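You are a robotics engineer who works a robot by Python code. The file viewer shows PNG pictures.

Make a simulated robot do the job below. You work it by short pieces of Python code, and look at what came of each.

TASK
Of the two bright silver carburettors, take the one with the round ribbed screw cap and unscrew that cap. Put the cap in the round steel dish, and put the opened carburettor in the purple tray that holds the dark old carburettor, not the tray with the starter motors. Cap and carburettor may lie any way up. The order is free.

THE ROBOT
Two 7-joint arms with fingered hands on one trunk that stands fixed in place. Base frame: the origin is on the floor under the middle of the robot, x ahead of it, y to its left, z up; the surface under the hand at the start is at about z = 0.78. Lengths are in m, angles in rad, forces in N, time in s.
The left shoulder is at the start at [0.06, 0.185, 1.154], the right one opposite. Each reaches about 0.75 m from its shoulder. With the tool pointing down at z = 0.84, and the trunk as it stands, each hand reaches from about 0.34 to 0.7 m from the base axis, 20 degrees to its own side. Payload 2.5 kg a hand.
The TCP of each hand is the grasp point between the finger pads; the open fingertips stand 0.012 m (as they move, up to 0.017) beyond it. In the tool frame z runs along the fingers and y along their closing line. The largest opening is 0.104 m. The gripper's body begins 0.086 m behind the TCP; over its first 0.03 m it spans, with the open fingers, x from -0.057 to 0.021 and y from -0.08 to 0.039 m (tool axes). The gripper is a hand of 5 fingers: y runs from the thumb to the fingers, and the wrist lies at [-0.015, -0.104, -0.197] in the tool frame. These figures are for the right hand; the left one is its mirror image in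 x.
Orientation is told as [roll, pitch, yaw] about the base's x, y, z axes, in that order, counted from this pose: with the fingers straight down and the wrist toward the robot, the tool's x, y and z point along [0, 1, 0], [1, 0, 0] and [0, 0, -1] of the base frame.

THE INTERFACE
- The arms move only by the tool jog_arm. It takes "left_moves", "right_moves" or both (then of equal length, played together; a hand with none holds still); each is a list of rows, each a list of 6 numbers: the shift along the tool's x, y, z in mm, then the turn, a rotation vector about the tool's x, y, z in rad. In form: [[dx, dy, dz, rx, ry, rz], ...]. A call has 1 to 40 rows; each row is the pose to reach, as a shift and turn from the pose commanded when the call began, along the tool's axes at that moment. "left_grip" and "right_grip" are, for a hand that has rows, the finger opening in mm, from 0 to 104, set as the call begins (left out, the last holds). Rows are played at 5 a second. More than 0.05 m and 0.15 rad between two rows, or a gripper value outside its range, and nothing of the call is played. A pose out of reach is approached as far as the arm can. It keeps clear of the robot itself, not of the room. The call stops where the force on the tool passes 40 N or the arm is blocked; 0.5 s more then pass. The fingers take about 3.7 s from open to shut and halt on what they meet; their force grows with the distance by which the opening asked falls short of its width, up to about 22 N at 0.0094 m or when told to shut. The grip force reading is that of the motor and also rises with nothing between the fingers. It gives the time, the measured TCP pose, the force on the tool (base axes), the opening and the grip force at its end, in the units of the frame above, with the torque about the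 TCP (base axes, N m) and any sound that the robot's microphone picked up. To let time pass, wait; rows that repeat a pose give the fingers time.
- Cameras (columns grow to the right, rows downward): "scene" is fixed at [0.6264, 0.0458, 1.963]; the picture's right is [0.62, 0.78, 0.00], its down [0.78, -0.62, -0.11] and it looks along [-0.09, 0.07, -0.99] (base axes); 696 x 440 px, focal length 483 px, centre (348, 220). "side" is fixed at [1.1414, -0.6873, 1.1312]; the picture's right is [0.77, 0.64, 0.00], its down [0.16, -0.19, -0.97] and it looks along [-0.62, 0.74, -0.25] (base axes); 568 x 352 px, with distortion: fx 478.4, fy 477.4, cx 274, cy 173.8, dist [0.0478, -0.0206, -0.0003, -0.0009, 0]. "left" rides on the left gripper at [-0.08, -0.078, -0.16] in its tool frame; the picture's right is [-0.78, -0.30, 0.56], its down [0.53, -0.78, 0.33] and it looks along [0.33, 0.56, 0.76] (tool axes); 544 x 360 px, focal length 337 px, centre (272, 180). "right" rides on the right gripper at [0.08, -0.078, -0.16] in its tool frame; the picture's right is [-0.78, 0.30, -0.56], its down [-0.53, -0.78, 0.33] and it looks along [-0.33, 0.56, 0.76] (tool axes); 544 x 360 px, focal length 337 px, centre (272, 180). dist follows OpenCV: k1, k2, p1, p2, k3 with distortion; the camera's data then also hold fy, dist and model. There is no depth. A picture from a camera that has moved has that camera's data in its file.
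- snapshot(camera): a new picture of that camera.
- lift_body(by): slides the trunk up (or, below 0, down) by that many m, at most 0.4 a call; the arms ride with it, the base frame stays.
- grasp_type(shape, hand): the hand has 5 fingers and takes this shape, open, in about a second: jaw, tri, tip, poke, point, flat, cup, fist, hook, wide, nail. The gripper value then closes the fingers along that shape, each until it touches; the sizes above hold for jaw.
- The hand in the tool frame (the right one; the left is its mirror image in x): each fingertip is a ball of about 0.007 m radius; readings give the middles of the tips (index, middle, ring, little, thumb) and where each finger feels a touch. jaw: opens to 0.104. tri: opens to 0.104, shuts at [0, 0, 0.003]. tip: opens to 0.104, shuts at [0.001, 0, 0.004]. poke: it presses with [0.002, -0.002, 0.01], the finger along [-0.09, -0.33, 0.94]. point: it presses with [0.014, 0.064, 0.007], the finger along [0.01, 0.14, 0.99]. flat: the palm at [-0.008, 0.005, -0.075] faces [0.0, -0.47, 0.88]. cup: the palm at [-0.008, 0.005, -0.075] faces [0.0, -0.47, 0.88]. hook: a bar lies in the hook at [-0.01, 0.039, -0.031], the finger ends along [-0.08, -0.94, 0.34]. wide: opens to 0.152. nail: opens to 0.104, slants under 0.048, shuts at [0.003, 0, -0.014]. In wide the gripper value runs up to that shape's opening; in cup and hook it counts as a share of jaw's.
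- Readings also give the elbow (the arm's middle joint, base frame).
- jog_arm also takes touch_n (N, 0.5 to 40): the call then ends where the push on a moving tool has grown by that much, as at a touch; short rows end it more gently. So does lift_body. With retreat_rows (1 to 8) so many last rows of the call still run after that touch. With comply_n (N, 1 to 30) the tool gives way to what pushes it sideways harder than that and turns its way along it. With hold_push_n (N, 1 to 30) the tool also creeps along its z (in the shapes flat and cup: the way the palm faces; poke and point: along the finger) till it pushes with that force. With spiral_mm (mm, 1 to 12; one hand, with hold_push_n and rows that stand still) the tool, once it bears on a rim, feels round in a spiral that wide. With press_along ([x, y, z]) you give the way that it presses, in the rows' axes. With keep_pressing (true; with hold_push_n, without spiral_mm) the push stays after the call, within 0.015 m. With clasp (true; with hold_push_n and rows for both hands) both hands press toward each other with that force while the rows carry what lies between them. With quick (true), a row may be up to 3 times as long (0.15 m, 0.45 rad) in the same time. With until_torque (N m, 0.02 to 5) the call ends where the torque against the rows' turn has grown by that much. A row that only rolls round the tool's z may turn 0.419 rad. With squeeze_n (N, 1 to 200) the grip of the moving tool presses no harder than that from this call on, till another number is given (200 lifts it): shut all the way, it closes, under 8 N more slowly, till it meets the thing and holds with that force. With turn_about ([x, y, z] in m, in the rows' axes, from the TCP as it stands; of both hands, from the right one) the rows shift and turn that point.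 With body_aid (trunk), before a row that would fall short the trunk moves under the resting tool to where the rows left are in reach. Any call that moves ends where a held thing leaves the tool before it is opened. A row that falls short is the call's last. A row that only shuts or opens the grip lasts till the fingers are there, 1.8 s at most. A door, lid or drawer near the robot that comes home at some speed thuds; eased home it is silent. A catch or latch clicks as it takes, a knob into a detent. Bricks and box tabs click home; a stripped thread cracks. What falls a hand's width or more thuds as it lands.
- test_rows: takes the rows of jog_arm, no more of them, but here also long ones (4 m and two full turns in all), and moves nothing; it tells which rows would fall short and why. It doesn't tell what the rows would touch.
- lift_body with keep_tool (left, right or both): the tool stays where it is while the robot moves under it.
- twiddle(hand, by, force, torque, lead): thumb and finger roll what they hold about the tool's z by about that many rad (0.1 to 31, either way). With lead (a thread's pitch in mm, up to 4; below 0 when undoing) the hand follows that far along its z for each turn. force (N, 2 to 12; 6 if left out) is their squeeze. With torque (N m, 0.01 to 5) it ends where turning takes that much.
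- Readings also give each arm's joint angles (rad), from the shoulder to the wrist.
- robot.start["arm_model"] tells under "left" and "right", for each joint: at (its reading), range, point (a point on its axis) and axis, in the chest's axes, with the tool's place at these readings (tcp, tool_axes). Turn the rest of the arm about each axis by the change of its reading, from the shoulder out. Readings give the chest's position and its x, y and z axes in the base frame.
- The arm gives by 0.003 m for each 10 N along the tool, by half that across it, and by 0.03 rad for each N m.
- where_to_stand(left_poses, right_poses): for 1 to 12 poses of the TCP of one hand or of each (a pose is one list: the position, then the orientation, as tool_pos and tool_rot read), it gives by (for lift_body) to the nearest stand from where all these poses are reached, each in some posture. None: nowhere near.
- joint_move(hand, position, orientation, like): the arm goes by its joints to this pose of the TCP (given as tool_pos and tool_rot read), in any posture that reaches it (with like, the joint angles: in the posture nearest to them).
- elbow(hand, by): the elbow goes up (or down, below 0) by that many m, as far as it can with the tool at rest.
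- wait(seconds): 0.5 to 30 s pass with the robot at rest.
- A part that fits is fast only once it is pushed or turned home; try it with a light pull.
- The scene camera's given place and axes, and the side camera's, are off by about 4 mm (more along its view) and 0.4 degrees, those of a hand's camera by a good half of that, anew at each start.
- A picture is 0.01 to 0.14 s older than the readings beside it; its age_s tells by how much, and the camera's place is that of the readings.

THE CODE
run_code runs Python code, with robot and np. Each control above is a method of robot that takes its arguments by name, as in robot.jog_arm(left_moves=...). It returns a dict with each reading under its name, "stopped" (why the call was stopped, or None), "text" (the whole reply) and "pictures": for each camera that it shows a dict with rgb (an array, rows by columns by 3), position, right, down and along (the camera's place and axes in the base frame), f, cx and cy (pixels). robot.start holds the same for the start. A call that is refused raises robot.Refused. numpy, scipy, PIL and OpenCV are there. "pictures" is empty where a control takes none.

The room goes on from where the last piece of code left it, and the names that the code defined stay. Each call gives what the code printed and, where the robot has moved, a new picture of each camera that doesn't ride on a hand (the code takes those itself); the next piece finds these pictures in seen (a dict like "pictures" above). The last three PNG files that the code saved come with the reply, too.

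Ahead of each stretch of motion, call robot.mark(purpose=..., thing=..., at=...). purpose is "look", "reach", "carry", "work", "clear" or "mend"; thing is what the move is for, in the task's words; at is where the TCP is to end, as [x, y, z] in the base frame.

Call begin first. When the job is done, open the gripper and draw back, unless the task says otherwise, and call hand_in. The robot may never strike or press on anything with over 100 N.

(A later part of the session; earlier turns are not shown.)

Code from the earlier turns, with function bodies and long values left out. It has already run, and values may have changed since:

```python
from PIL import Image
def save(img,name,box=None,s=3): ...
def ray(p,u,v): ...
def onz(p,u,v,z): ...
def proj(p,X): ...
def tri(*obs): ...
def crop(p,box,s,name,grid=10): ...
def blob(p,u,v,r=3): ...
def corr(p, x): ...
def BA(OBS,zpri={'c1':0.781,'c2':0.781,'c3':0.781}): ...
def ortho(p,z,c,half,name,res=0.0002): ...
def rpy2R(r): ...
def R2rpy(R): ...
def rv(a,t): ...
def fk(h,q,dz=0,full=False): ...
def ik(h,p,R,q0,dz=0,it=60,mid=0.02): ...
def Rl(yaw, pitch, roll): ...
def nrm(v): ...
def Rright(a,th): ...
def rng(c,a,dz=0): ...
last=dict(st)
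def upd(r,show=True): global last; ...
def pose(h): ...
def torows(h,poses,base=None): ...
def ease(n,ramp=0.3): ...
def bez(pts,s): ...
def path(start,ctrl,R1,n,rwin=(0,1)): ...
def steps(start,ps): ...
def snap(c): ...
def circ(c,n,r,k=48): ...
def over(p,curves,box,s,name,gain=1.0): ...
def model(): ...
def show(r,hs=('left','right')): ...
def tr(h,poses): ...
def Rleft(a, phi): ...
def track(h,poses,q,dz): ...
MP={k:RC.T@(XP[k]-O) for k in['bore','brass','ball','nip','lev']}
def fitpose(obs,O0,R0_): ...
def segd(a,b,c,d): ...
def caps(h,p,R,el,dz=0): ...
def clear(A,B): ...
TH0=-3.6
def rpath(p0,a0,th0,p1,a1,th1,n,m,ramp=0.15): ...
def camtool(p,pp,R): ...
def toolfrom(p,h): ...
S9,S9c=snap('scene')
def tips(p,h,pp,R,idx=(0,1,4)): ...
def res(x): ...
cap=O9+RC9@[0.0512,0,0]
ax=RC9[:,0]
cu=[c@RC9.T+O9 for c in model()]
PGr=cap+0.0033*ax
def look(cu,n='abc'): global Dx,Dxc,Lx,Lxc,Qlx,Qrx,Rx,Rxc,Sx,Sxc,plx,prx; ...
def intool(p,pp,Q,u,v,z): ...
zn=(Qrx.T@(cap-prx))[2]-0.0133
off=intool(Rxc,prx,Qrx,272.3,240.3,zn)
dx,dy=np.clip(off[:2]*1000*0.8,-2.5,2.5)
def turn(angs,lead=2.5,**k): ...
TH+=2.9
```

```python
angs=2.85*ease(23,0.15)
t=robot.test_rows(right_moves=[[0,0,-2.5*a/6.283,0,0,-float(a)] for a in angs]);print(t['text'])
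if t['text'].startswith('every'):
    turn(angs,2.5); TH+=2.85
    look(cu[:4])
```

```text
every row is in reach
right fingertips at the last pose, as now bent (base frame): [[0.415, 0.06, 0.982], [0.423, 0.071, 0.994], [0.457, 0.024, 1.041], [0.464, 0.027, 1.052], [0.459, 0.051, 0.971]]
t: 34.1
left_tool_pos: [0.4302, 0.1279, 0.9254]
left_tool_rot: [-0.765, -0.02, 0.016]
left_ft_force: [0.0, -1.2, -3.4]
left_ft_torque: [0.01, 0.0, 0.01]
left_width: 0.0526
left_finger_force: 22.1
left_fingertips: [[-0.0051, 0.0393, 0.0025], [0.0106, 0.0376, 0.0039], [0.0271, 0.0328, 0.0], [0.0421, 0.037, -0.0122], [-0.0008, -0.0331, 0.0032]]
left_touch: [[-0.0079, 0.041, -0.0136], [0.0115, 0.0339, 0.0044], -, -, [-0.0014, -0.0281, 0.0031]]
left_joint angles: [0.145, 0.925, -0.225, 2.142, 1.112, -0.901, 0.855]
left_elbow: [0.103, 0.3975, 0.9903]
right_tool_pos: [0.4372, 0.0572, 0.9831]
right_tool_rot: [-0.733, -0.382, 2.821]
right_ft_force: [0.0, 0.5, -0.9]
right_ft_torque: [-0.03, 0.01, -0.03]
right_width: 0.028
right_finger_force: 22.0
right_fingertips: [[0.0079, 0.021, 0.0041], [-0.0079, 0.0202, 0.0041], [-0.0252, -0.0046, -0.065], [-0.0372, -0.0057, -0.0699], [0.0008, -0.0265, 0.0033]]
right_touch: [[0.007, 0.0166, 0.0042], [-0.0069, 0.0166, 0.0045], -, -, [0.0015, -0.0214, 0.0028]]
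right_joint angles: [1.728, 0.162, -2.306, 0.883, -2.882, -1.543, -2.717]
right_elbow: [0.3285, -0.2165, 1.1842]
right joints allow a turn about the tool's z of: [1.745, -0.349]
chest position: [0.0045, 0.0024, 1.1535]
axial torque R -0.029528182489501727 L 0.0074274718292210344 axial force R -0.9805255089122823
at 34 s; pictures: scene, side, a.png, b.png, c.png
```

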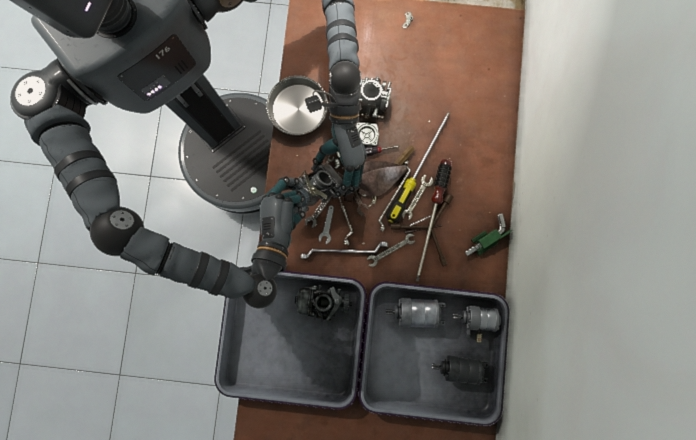

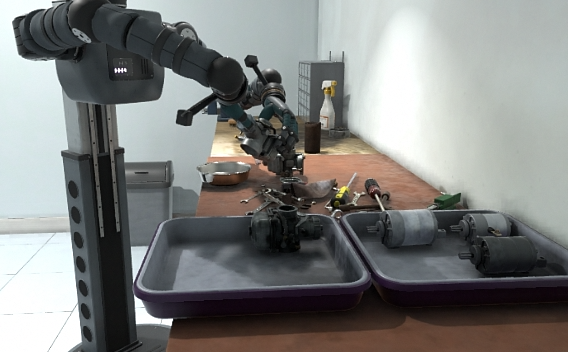

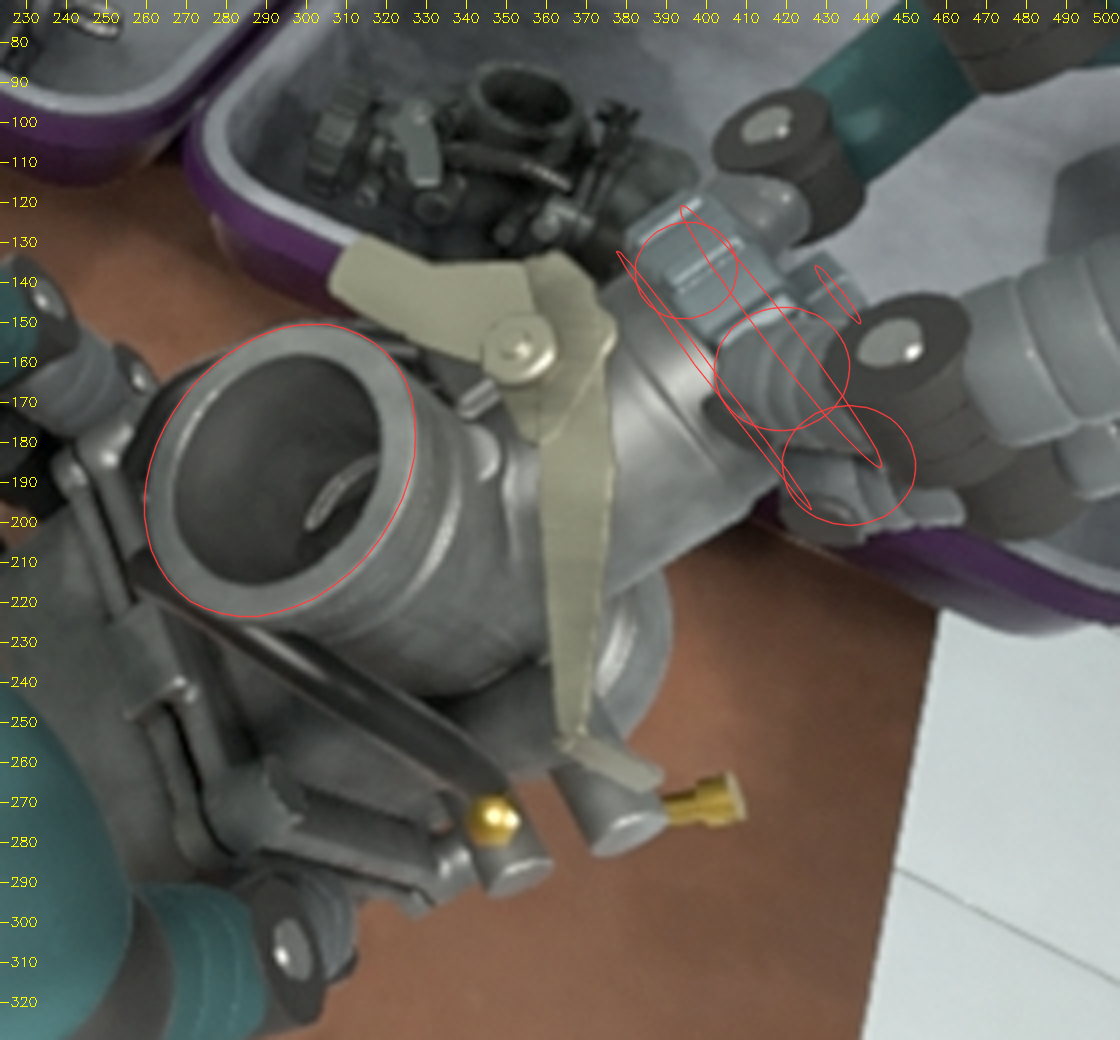

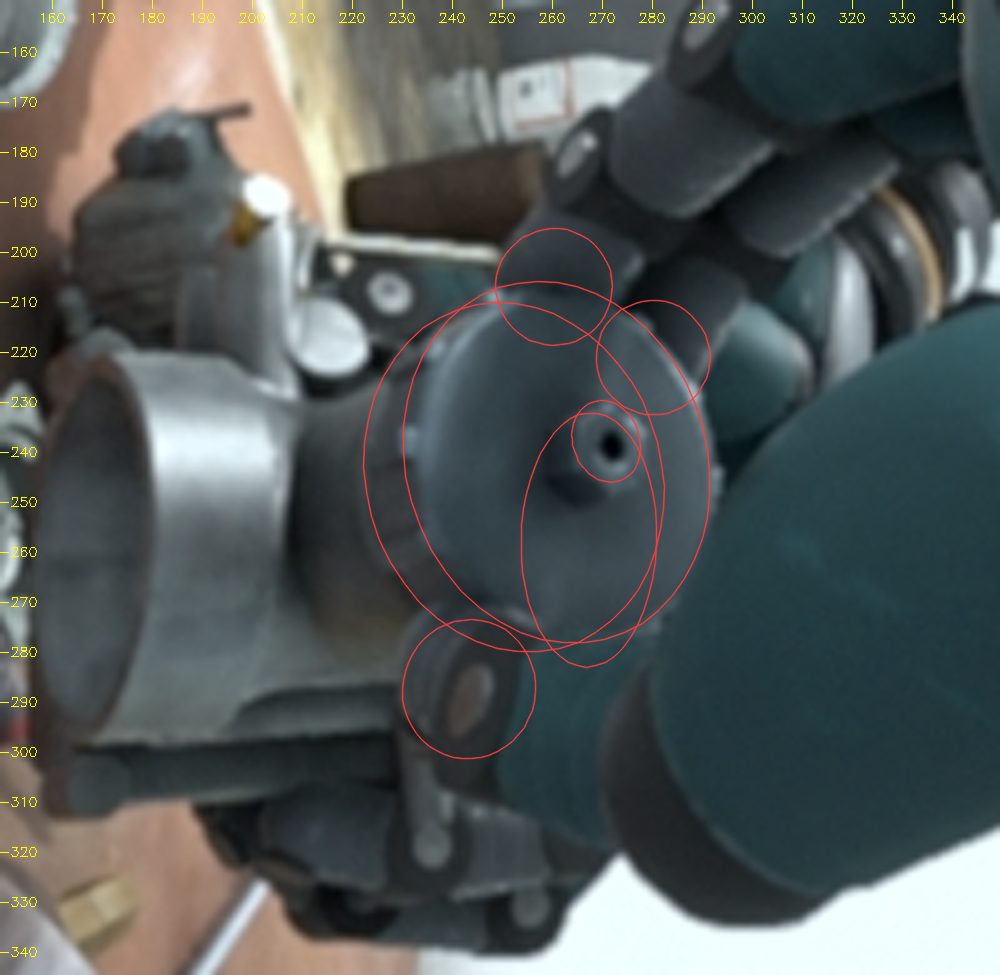

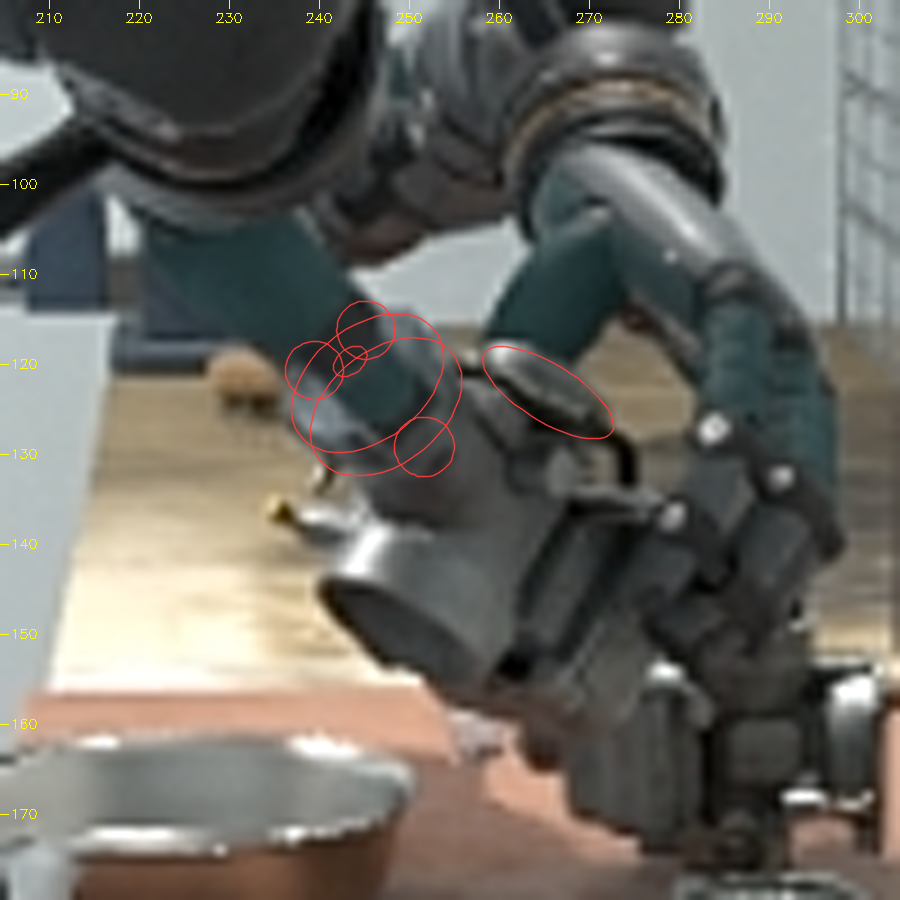

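```python
Lb=Lx
show(robot.jog_arm(right_moves=[[0,0,-1,0,0,0],[0,0,-2,0,0,0],[0,0,-2.7,0,0,0],[0,0,-2.7,0,0,0]],touch_n=5))
print('axial',np.array(last['right_ft_force'])@ax,np.array(last['left_ft_force'])@ax)
look(cu[:4])
```

```text
t: 35.1
left_tool_pos: [0.4302, 0.1273, 0.926]
left_tool_rot: [-0.765, -0.022, 0.016]
left_ft_force: [0.1, -2.5, -1.4]
left_ft_torque: [0.03, -0.03, 0.02]
left_width: 0.0529
left_finger_force: 21.9
left_fingertips: [[-0.0064, 0.0412, 0.003], [0.0106, 0.0376, 0.0039], [0.0271, 0.0328, 0.0], [0.0421, 0.037, -0.0122], [-0.0015, -0.0319, 0.0027]]
left_touch: [[-0.0081, 0.0407, -0.0139], [0.0104, 0.0334, 0.0035], -, -, [-0.0011, -0.0276, 0.0029]]
left_joint angles: [0.147, 0.925, -0.225, 2.142, 1.112, -0.901, 0.857]
left_elbow: [0.103, 0.3998, 0.9945]
right_tool_pos: [0.4366, 0.0561, 0.9843]
right_tool_rot: [-0.73, -0.385, 2.821]
right_ft_force: [0.8, 2.0, -2.7]
right_ft_torque: [-0.05, 0.01, -0.05]
right_width: 0.0279
right_finger_force: 22.4
right_fingertips: [[0.0079, 0.021, 0.0041], [-0.0079, 0.0202, 0.0041], [-0.0252, -0.0046, -0.065], [-0.0372, -0.0057, -0.0699], [0.0008, -0.0265, 0.0033]]
right_touch: [[0.007, 0.0171, 0.0045], [-0.0062, 0.0176, 0.0042], -, -, [0.0018, -0.0211, 0.0032]]
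right_joint angles: [1.73, 0.166, -2.306, 0.883, -2.882, -1.545, -2.714]
right_elbow: [0.3265, -0.2169, 1.1805]
right joints allow a turn about the tool's z of: [1.745, -0.349]
chest position: [0.0045, 0.0023, 1.1535]
axial -3.259211271664741 0.8553212040512826
at 35 s; pictures: scene, side, a.png, b.png, c.png
```

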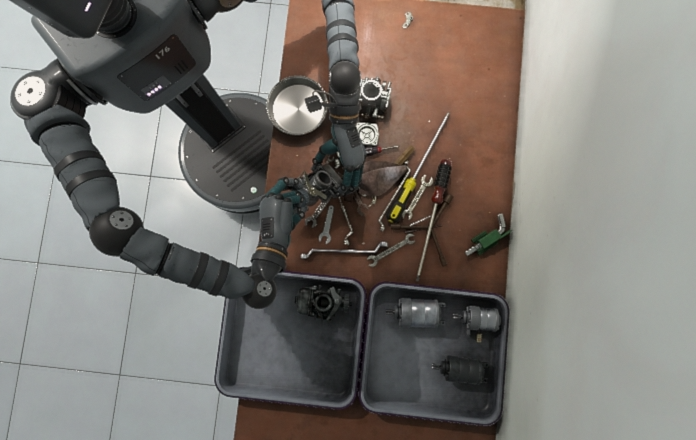

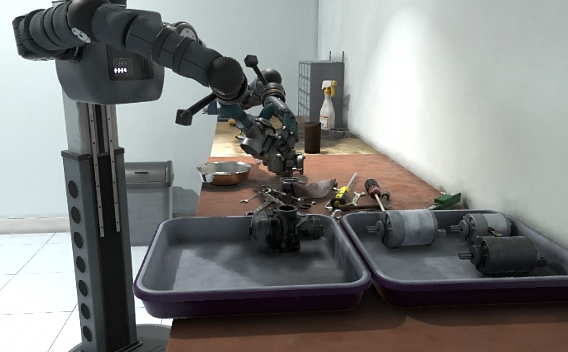

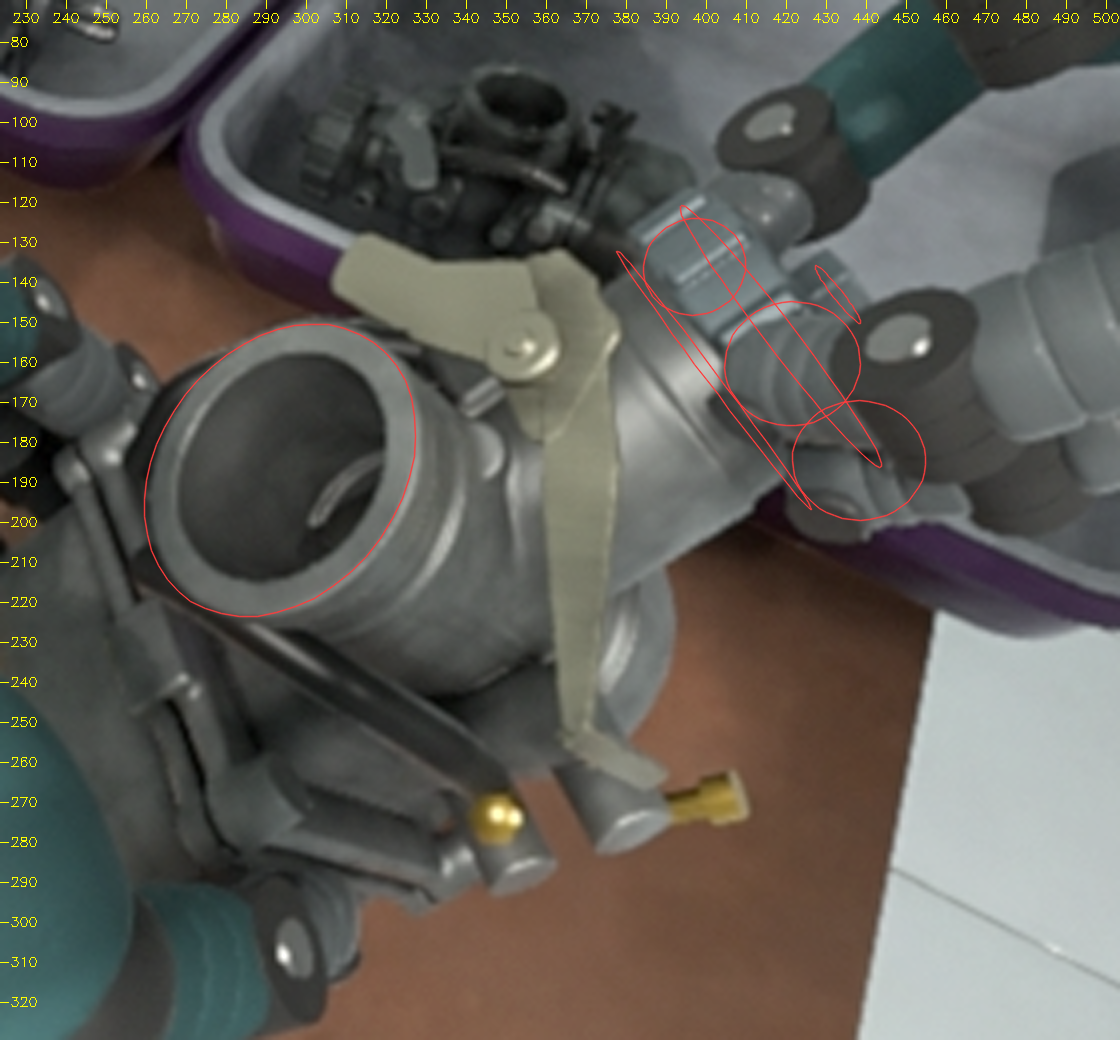

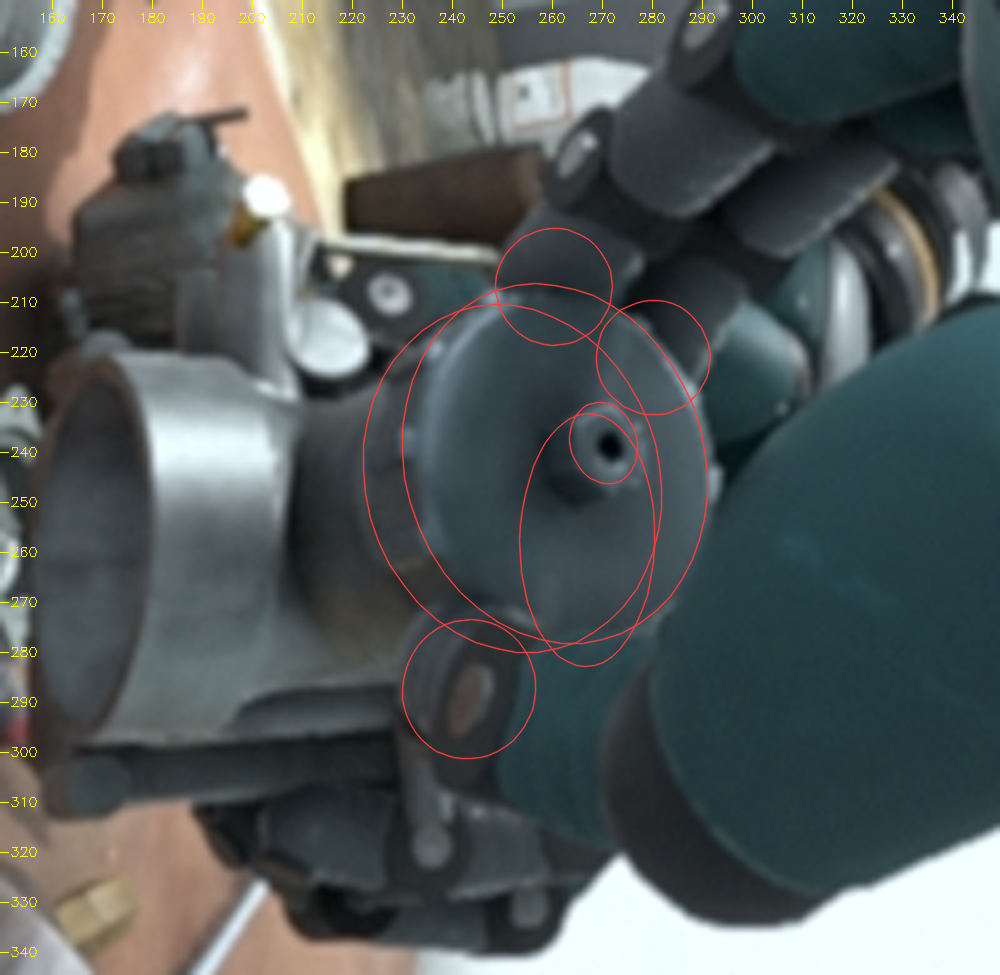

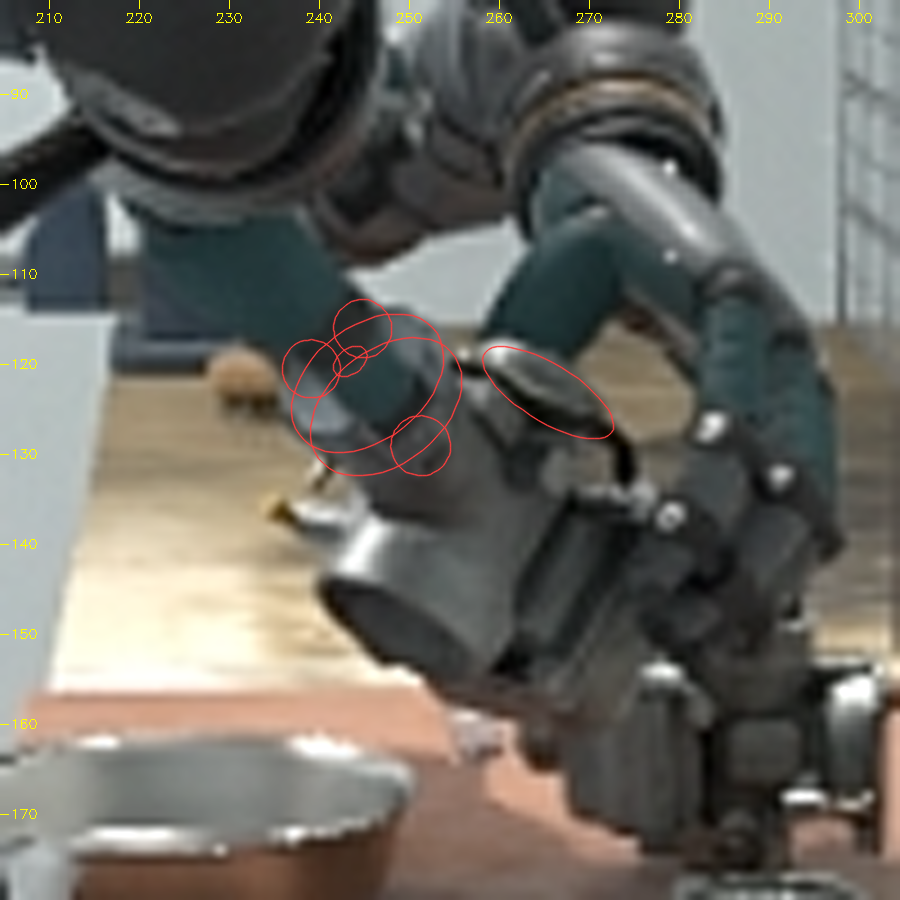

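```python
r=robot.jog_arm(right_moves=[[0,0,2,0,0,0]]+[[0,0,3,0,0,0]]*3,right_grip=60); upd(r,False)
print(r['stopped'],last['right_width'],r.get('right_touch'),last['left_ft_force'])
if r['stopped'] is None and last['right_width']>0.05:
    back=6.25
    show(robot.jog_arm(right_moves=[[0,0,0,0,0,float(a)] for a in back*ease(23,0.22)])); TH-=back
look(cu[:4])
```

```text
None 0.0594 None [0.1, -0.8, -4.5]
t: 39.5
left_tool_pos: [0.4302, 0.1265, 0.925]
left_tool_rot: [-0.768, -0.022, 0.023]
left_ft_force: [0.4, 0.3, 0.3]
left_ft_torque: [-0.03, 0.02, 0.0]
left_width: 0.0232
left_finger_force: 0.0
left_fingertips: [[-0.0059, 0.0201, 0.0033], [0.0111, 0.0209, 0.0037], [0.0284, 0.0285, -0.0005], [0.0433, 0.0264, -0.0117], [-0.0009, -0.0087, 0.0002]]
left_joint angles: [0.145, 0.923, -0.223, 2.14, 1.107, -0.897, 0.86]
left_elbow: [0.1041, 0.3985, 0.9913]
right_tool_pos: [0.4351, 0.0569, 0.9835]
right_tool_rot: [0.81, 0.098, -0.017]
right_ft_force: [0.2, -0.7, 0.9]
right_ft_torque: [0.01, -0.02, 0.02]
right_width: 0.0603
right_finger_force: 0.0
right_fingertips: [[0.0087, 0.0373, 0.0041], [-0.0083, 0.0367, 0.0037], [-0.0248, -0.0071, -0.0552], [-0.0364, -0.0079, -0.0621], [0.0006, -0.038, 0.0029]]
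right_joint angles: [1.171, 0.668, -1.257, 2.114, -2.349, 1.009, -1.33]
right_elbow: [0.2686, -0.3362, 1.0745]
right joints allow a turn about the tool's z of: [5.236, -2.967]
chest position: [0.0037, 0.001, 1.1524]
heard: thud
stopped in row 11 (left hand): the held thing left the tool; the commanded pose is now the measured one
at 40 s; pictures: scene, side, a.png, b.png, c.png
```

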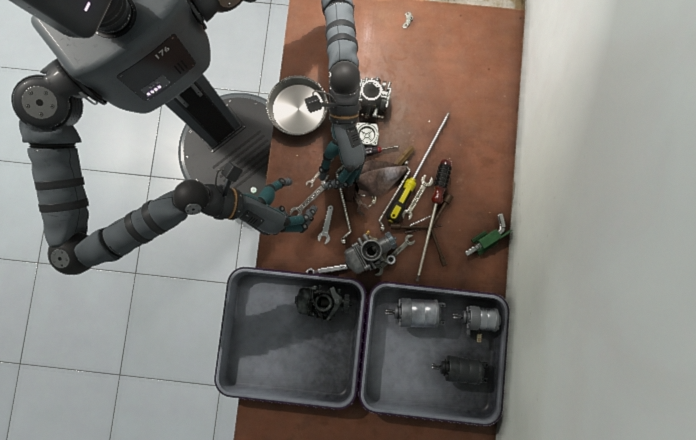

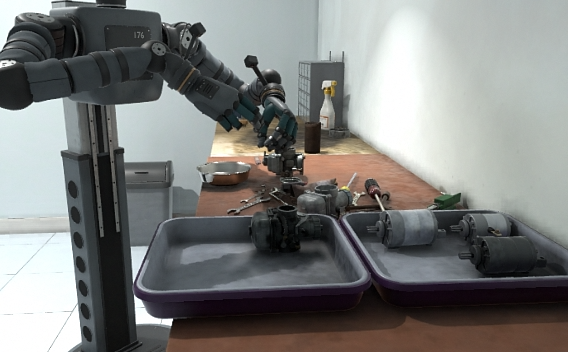

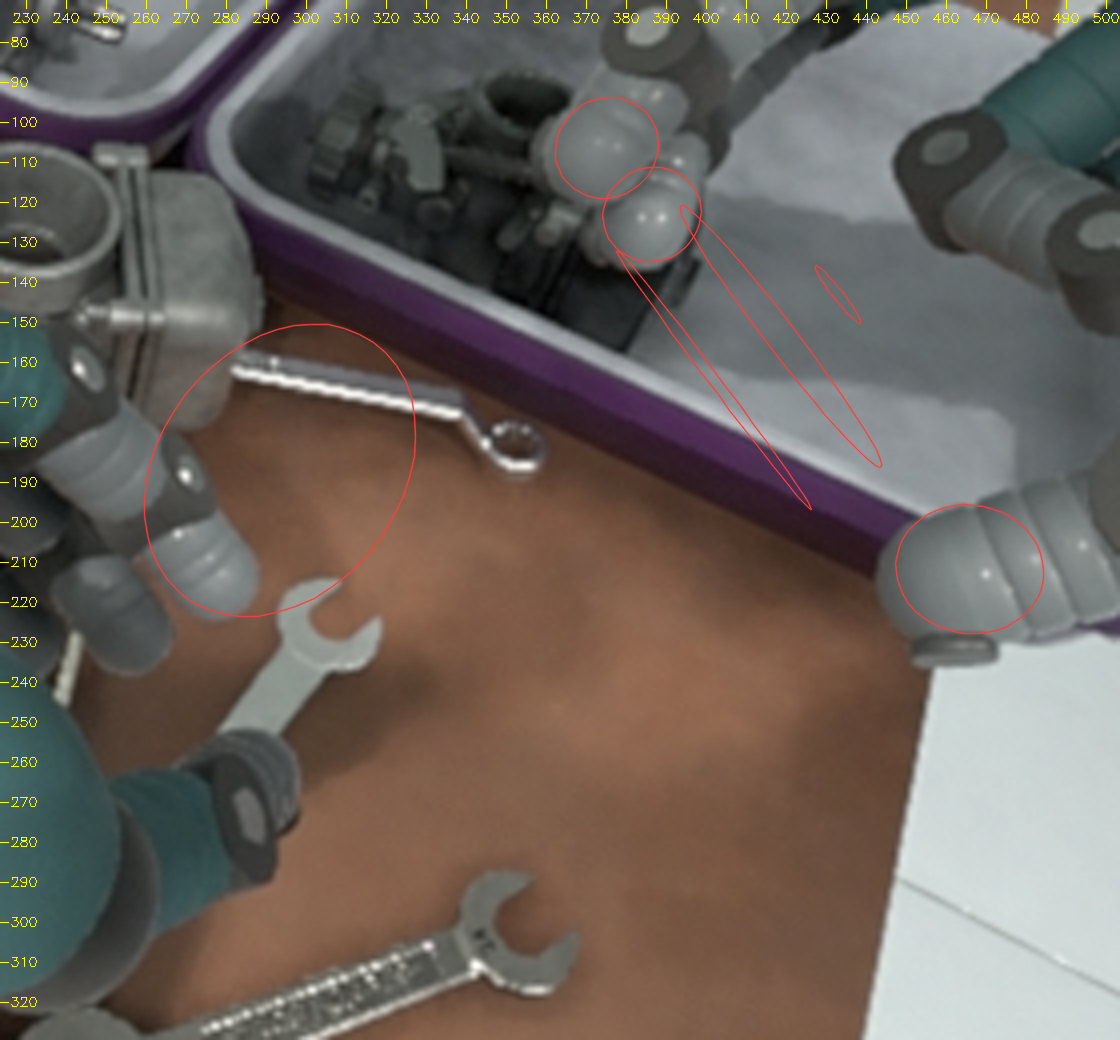

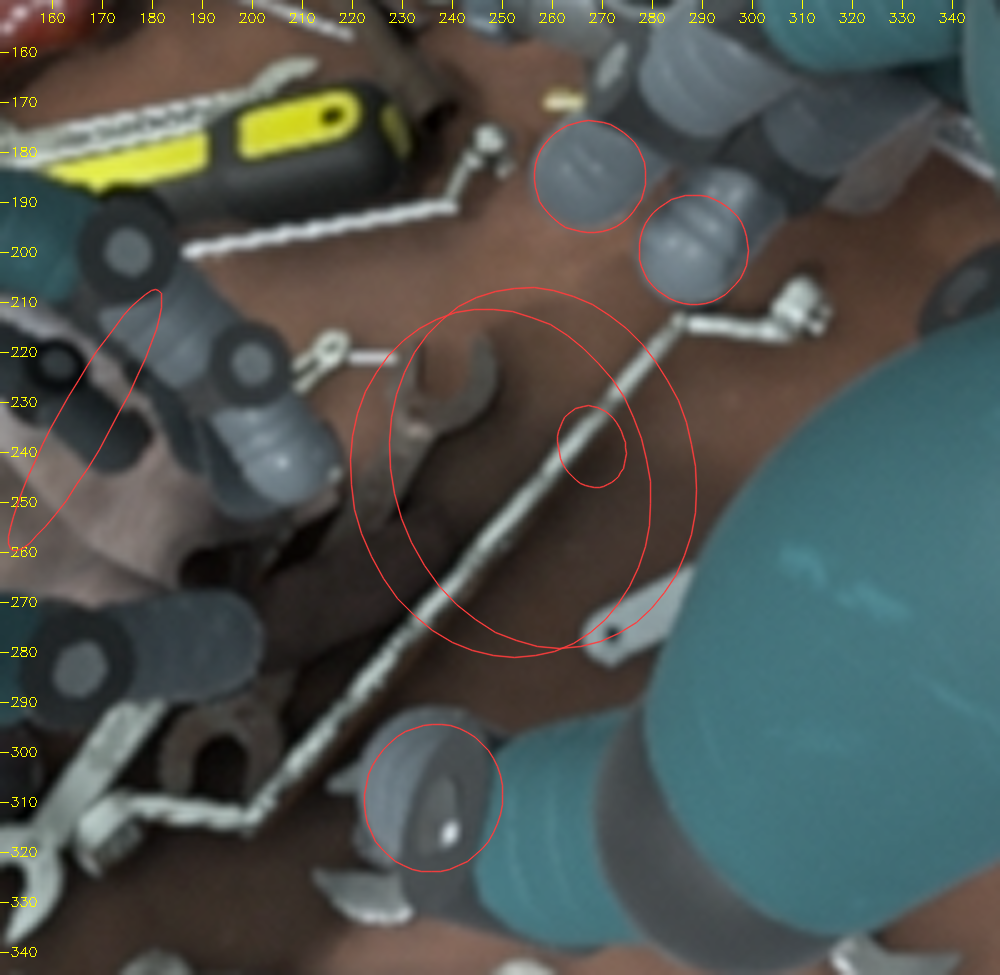

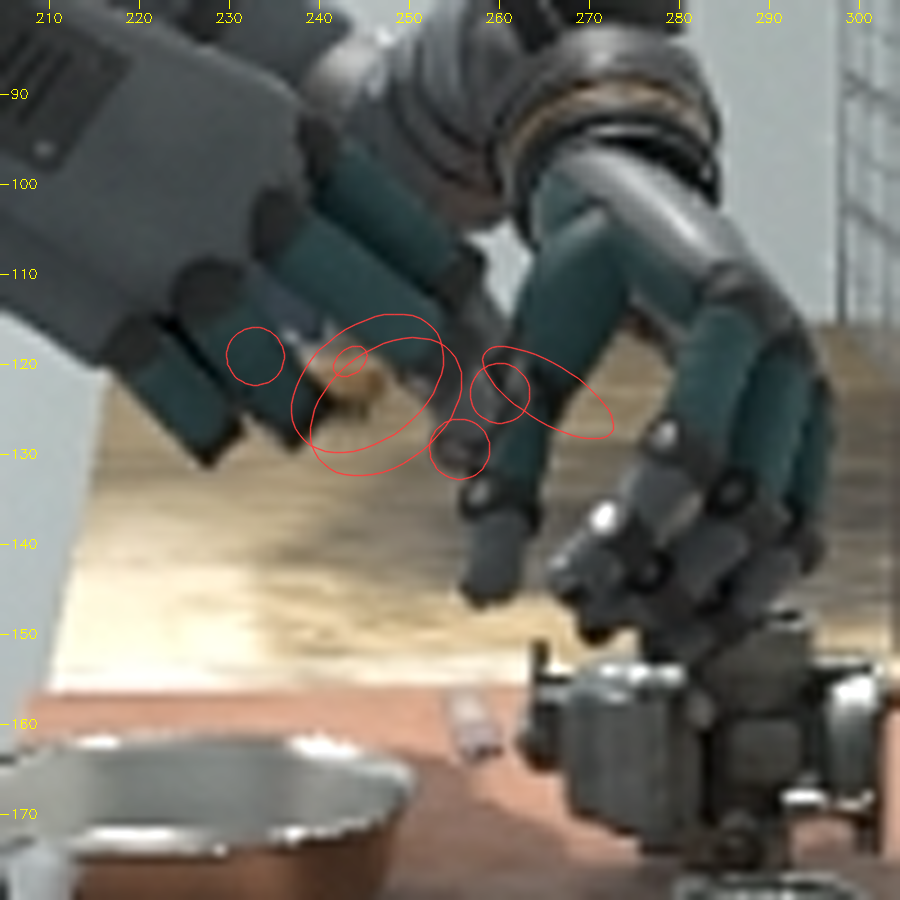

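```python
SA,SAc=snap('scene');DA,DAc=snap('side');LA,LAc=snap('left');RA,RAc=snap('right')
g=lambda im:(255*(im/255.)**(1/1.25)).astype('u1')
b=(290,170,440,300)
i1=crop({'rgb':g(S9['rgb'])},b,5,'t.png');i2=crop({'rgb':g(SA['rgb'])},b,5,'t.png')
Image.fromarray(np.hstack([i1,i2])).save('a.png')
save(np.vstack([g(LA['rgb']),g(RA['rgb'])]),'b.png',None,2)
over(DA,[],(220,150,400,240),6,'c.png',1.3)
```

```text
at 40 s; pictures: a.png, b.png, c.png
```

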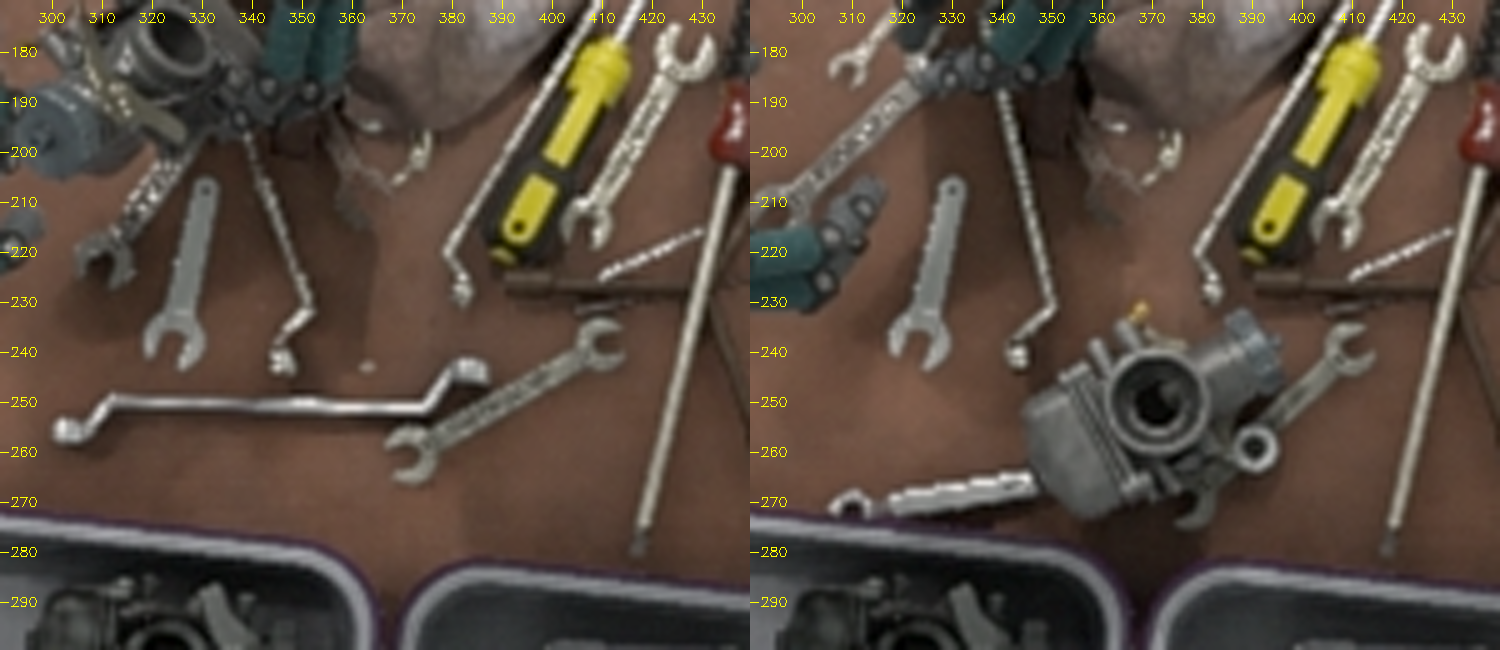

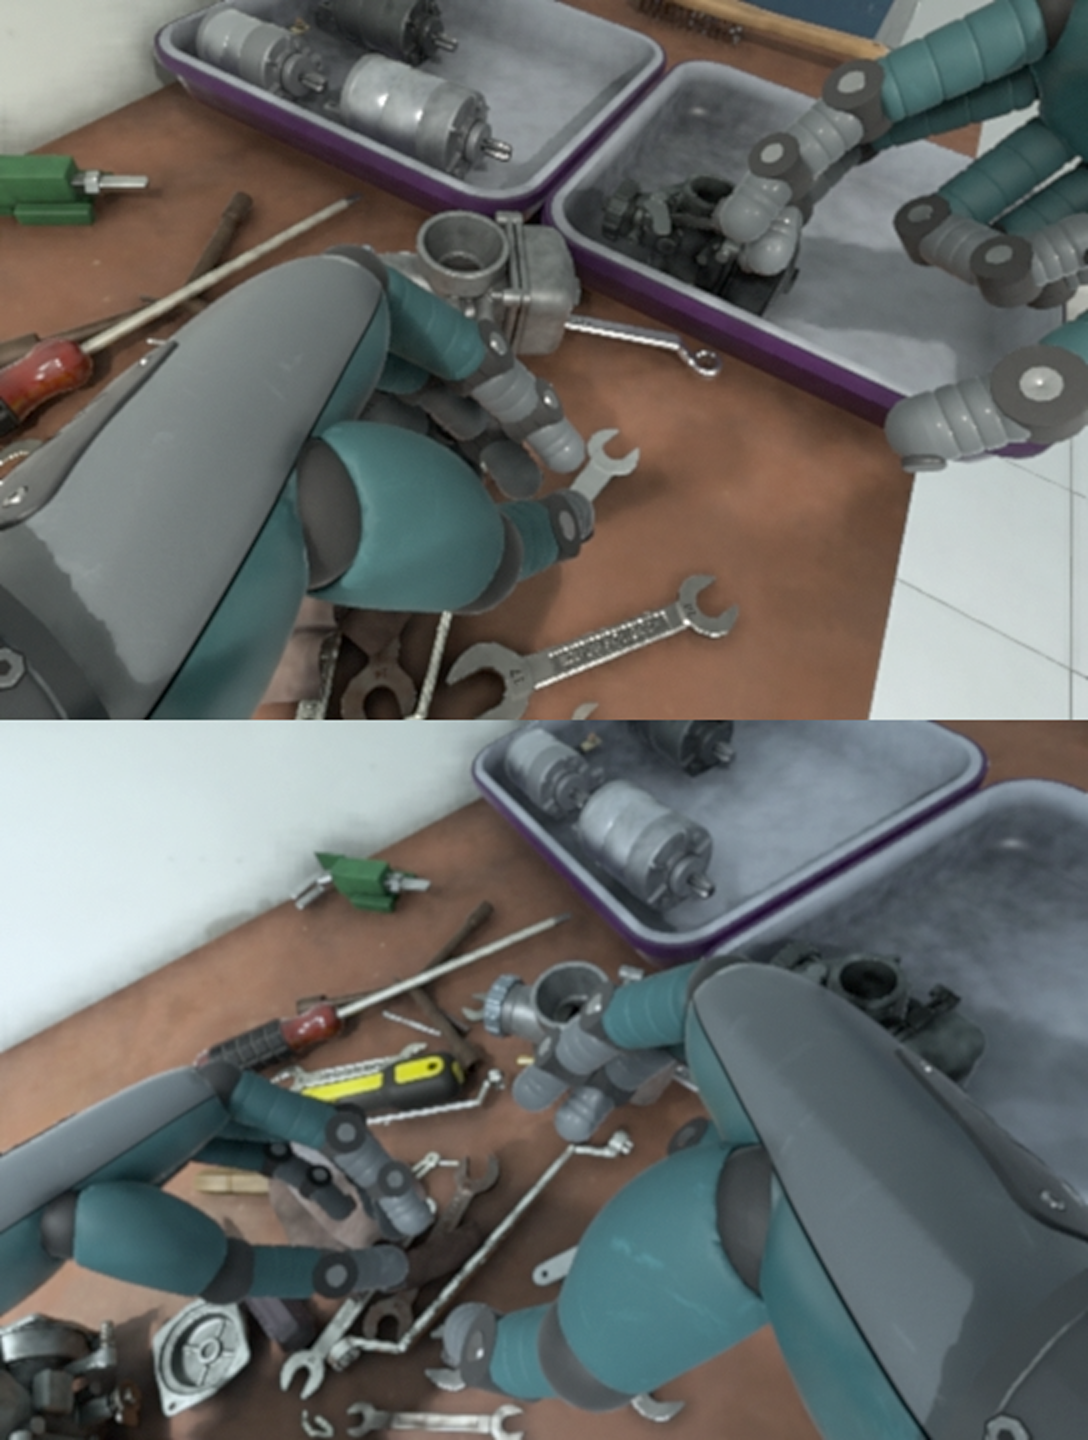

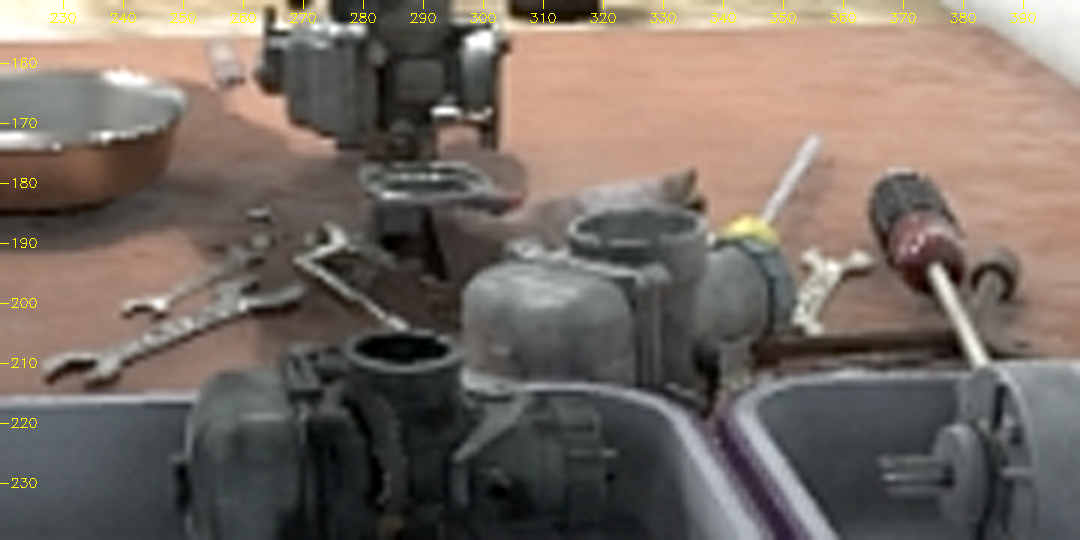

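```python
over(SA,[],(330,220,410,300),12,'a.png',1.4)
over(LA,[],(180,85,310,200),8,'b.png',1.3)
over(RA,[],(225,100,365,200),8,'c.png',1.3)
print(tri((SAc,370.7,249.8),(LAc,231.3,122.3),(DAc,325.5,187)))
```

```text
(array([0.61  , 0.1132, 0.8563]), [0.0021, 0.0021, 0.0018])
at 40 s; pictures: a.png, b.png, c.png
```

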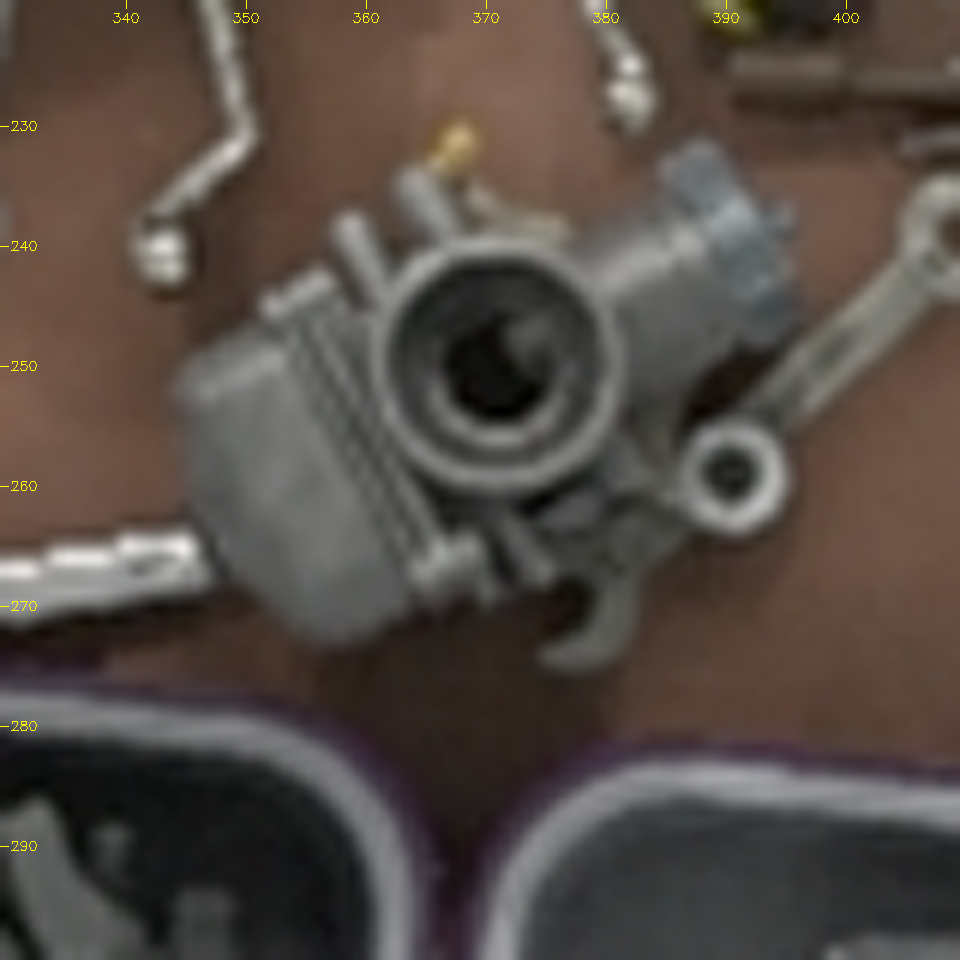

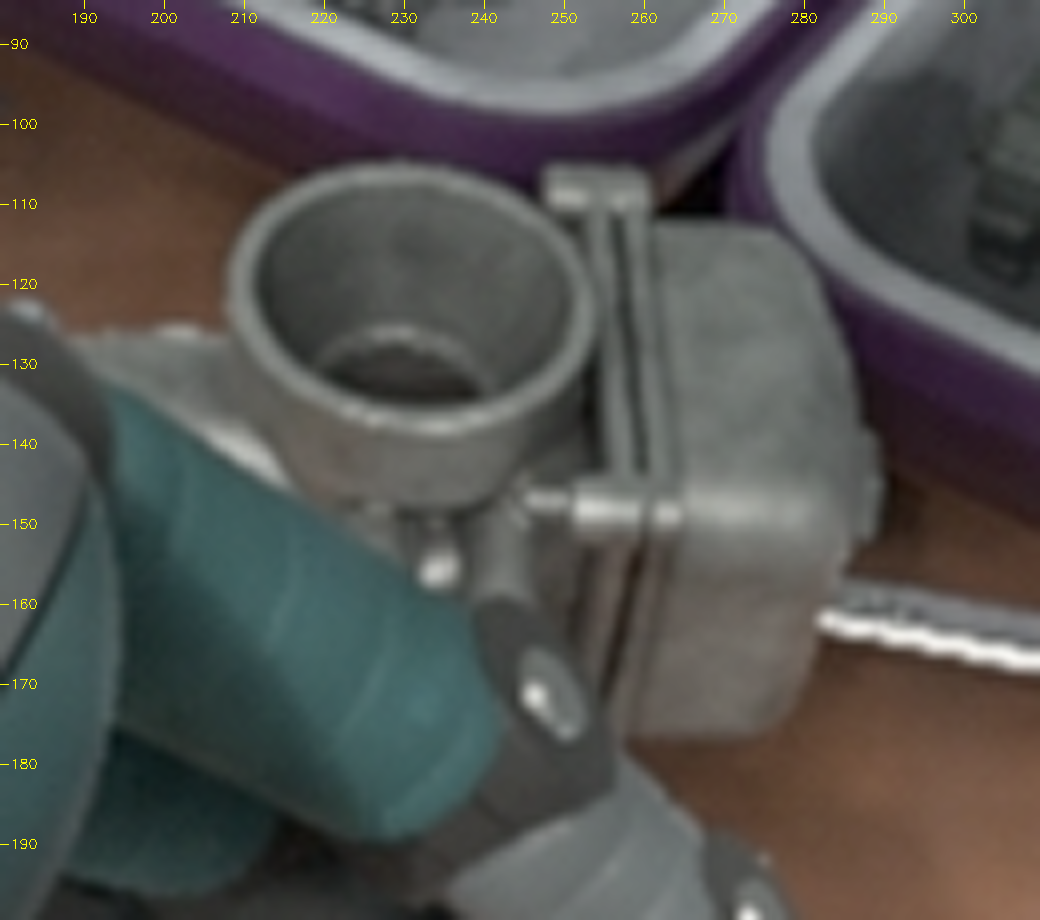

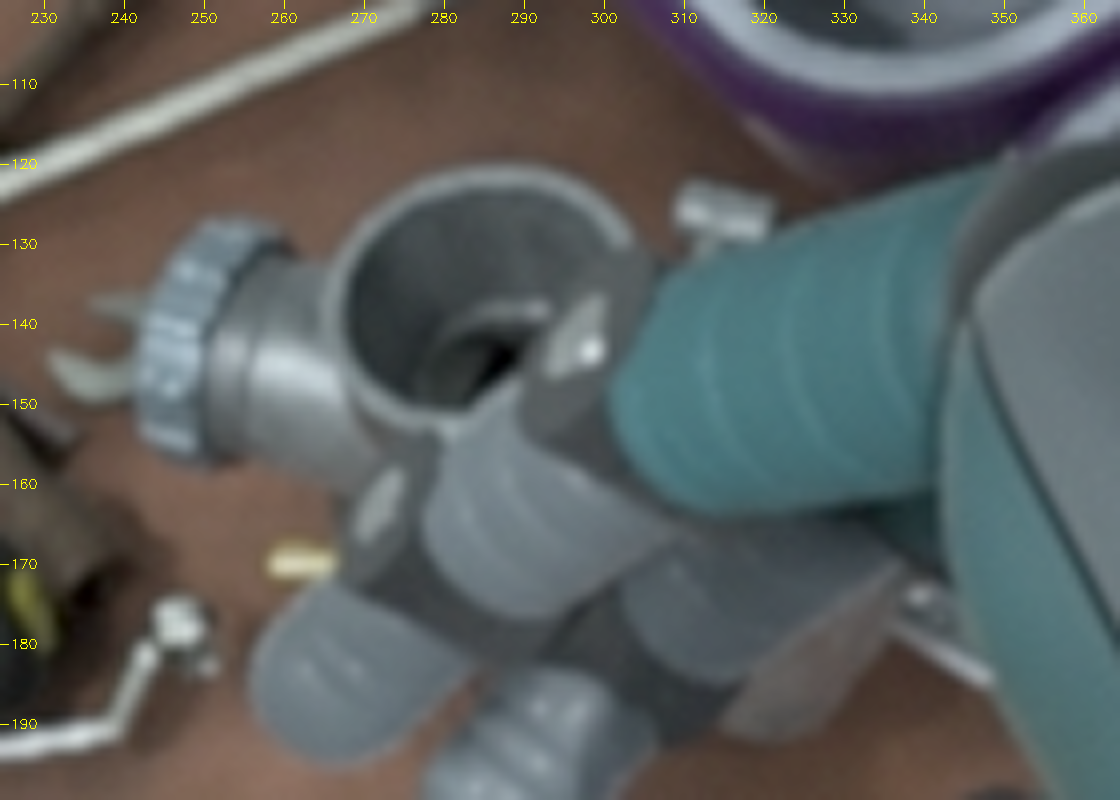

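```python
MP['wide']=np.array([0,0,-0.038]); MP['nip']=np.array([0.066,0,0]); MP['cap']=np.array([0.0527,0,0]); MP['top']=np.array([0.0575,0,0])
def model(lift=0.0015):
    cu=[circ(np.array([0,0,-0.038]),[0,0,1],0.024),circ(np.array([0.0465+lift,0,0]),[1,0,0],0.02),circ(np.array([0.056+lift,0,0]),[1,0,0],0.02),circ(np.array([0.0645+lift,0,0]),[1,0,0],0.0045),circ(np.array([0,0,0.039]),[0,0,1],0.0187)]
    for s_,w,hh in[(-0.026,0.030,0.032),(-0.052,0.027,0.029)]:
        cu.append(np.array([[s_,w+.003,hh],[s_,-w,hh],[s_,-w,-hh],[s_,w+.003,-hh],[s_,w+.003,hh]]))
    return cu
Rg=np.array([[0.2,0.98,0],[0.98,-0.2,0],[0,0,-1]]).T; U,_,Vt=np.linalg.svd(Rg);Rg=U@Vt
OA,RCA=fitpose([(SAc,'wide',370.7,249.8,1),(SAc,'brass',368.5,231,1),(SAc,'nip',395,237.7,1),(SAc,'cap',390.3,240,1),(SAc,'bore',370.7,250,0.5),(LAc,'wide',231,121.7,.5),(RAc,'wide',285.3,136.5,.7),(RAc,'brass',258.3,170,.7),(RAc,'cap',251,142.5,.7),(DAc,'wide',325.5,187,1)],np.array([0.61,0.113,0.818]),Rg)
print(OA,RCA,np.degrees(np.arctan2(RCA[0,0],RCA[1,0])))
cuA=[c@RCA.T+OA for c in model()]
over(SAc,cuA,(330,220,410,300),12,'a.png',1.4)
over(LAc,cuA,(180,85,310,200),8,'b.png',1.3)
SS=dict(SAc);SS['rgb']=g(SA['rgb'])
ortho(SS,0.83,(0.62,0.08),0.105,'c.png',0.0002)
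```

```text
res [-0.5  0.2  0.2 -0.5  0.7 -0.3  0.4  0.   0.4  0.3  1.2 -1.8 -0.5  0.6 -0.2  0.3  0.4  0.8  0.3  0.4]
[0.6126 0.1144 0.82  ] [[ 0.1998  0.9795  0.0268]
 [ 0.9759 -0.2013  0.0846]
 [ 0.0883  0.0092 -0.9961]] 11.569454277105077
at 40 s; pictures: a.png, b.png, c.png
```

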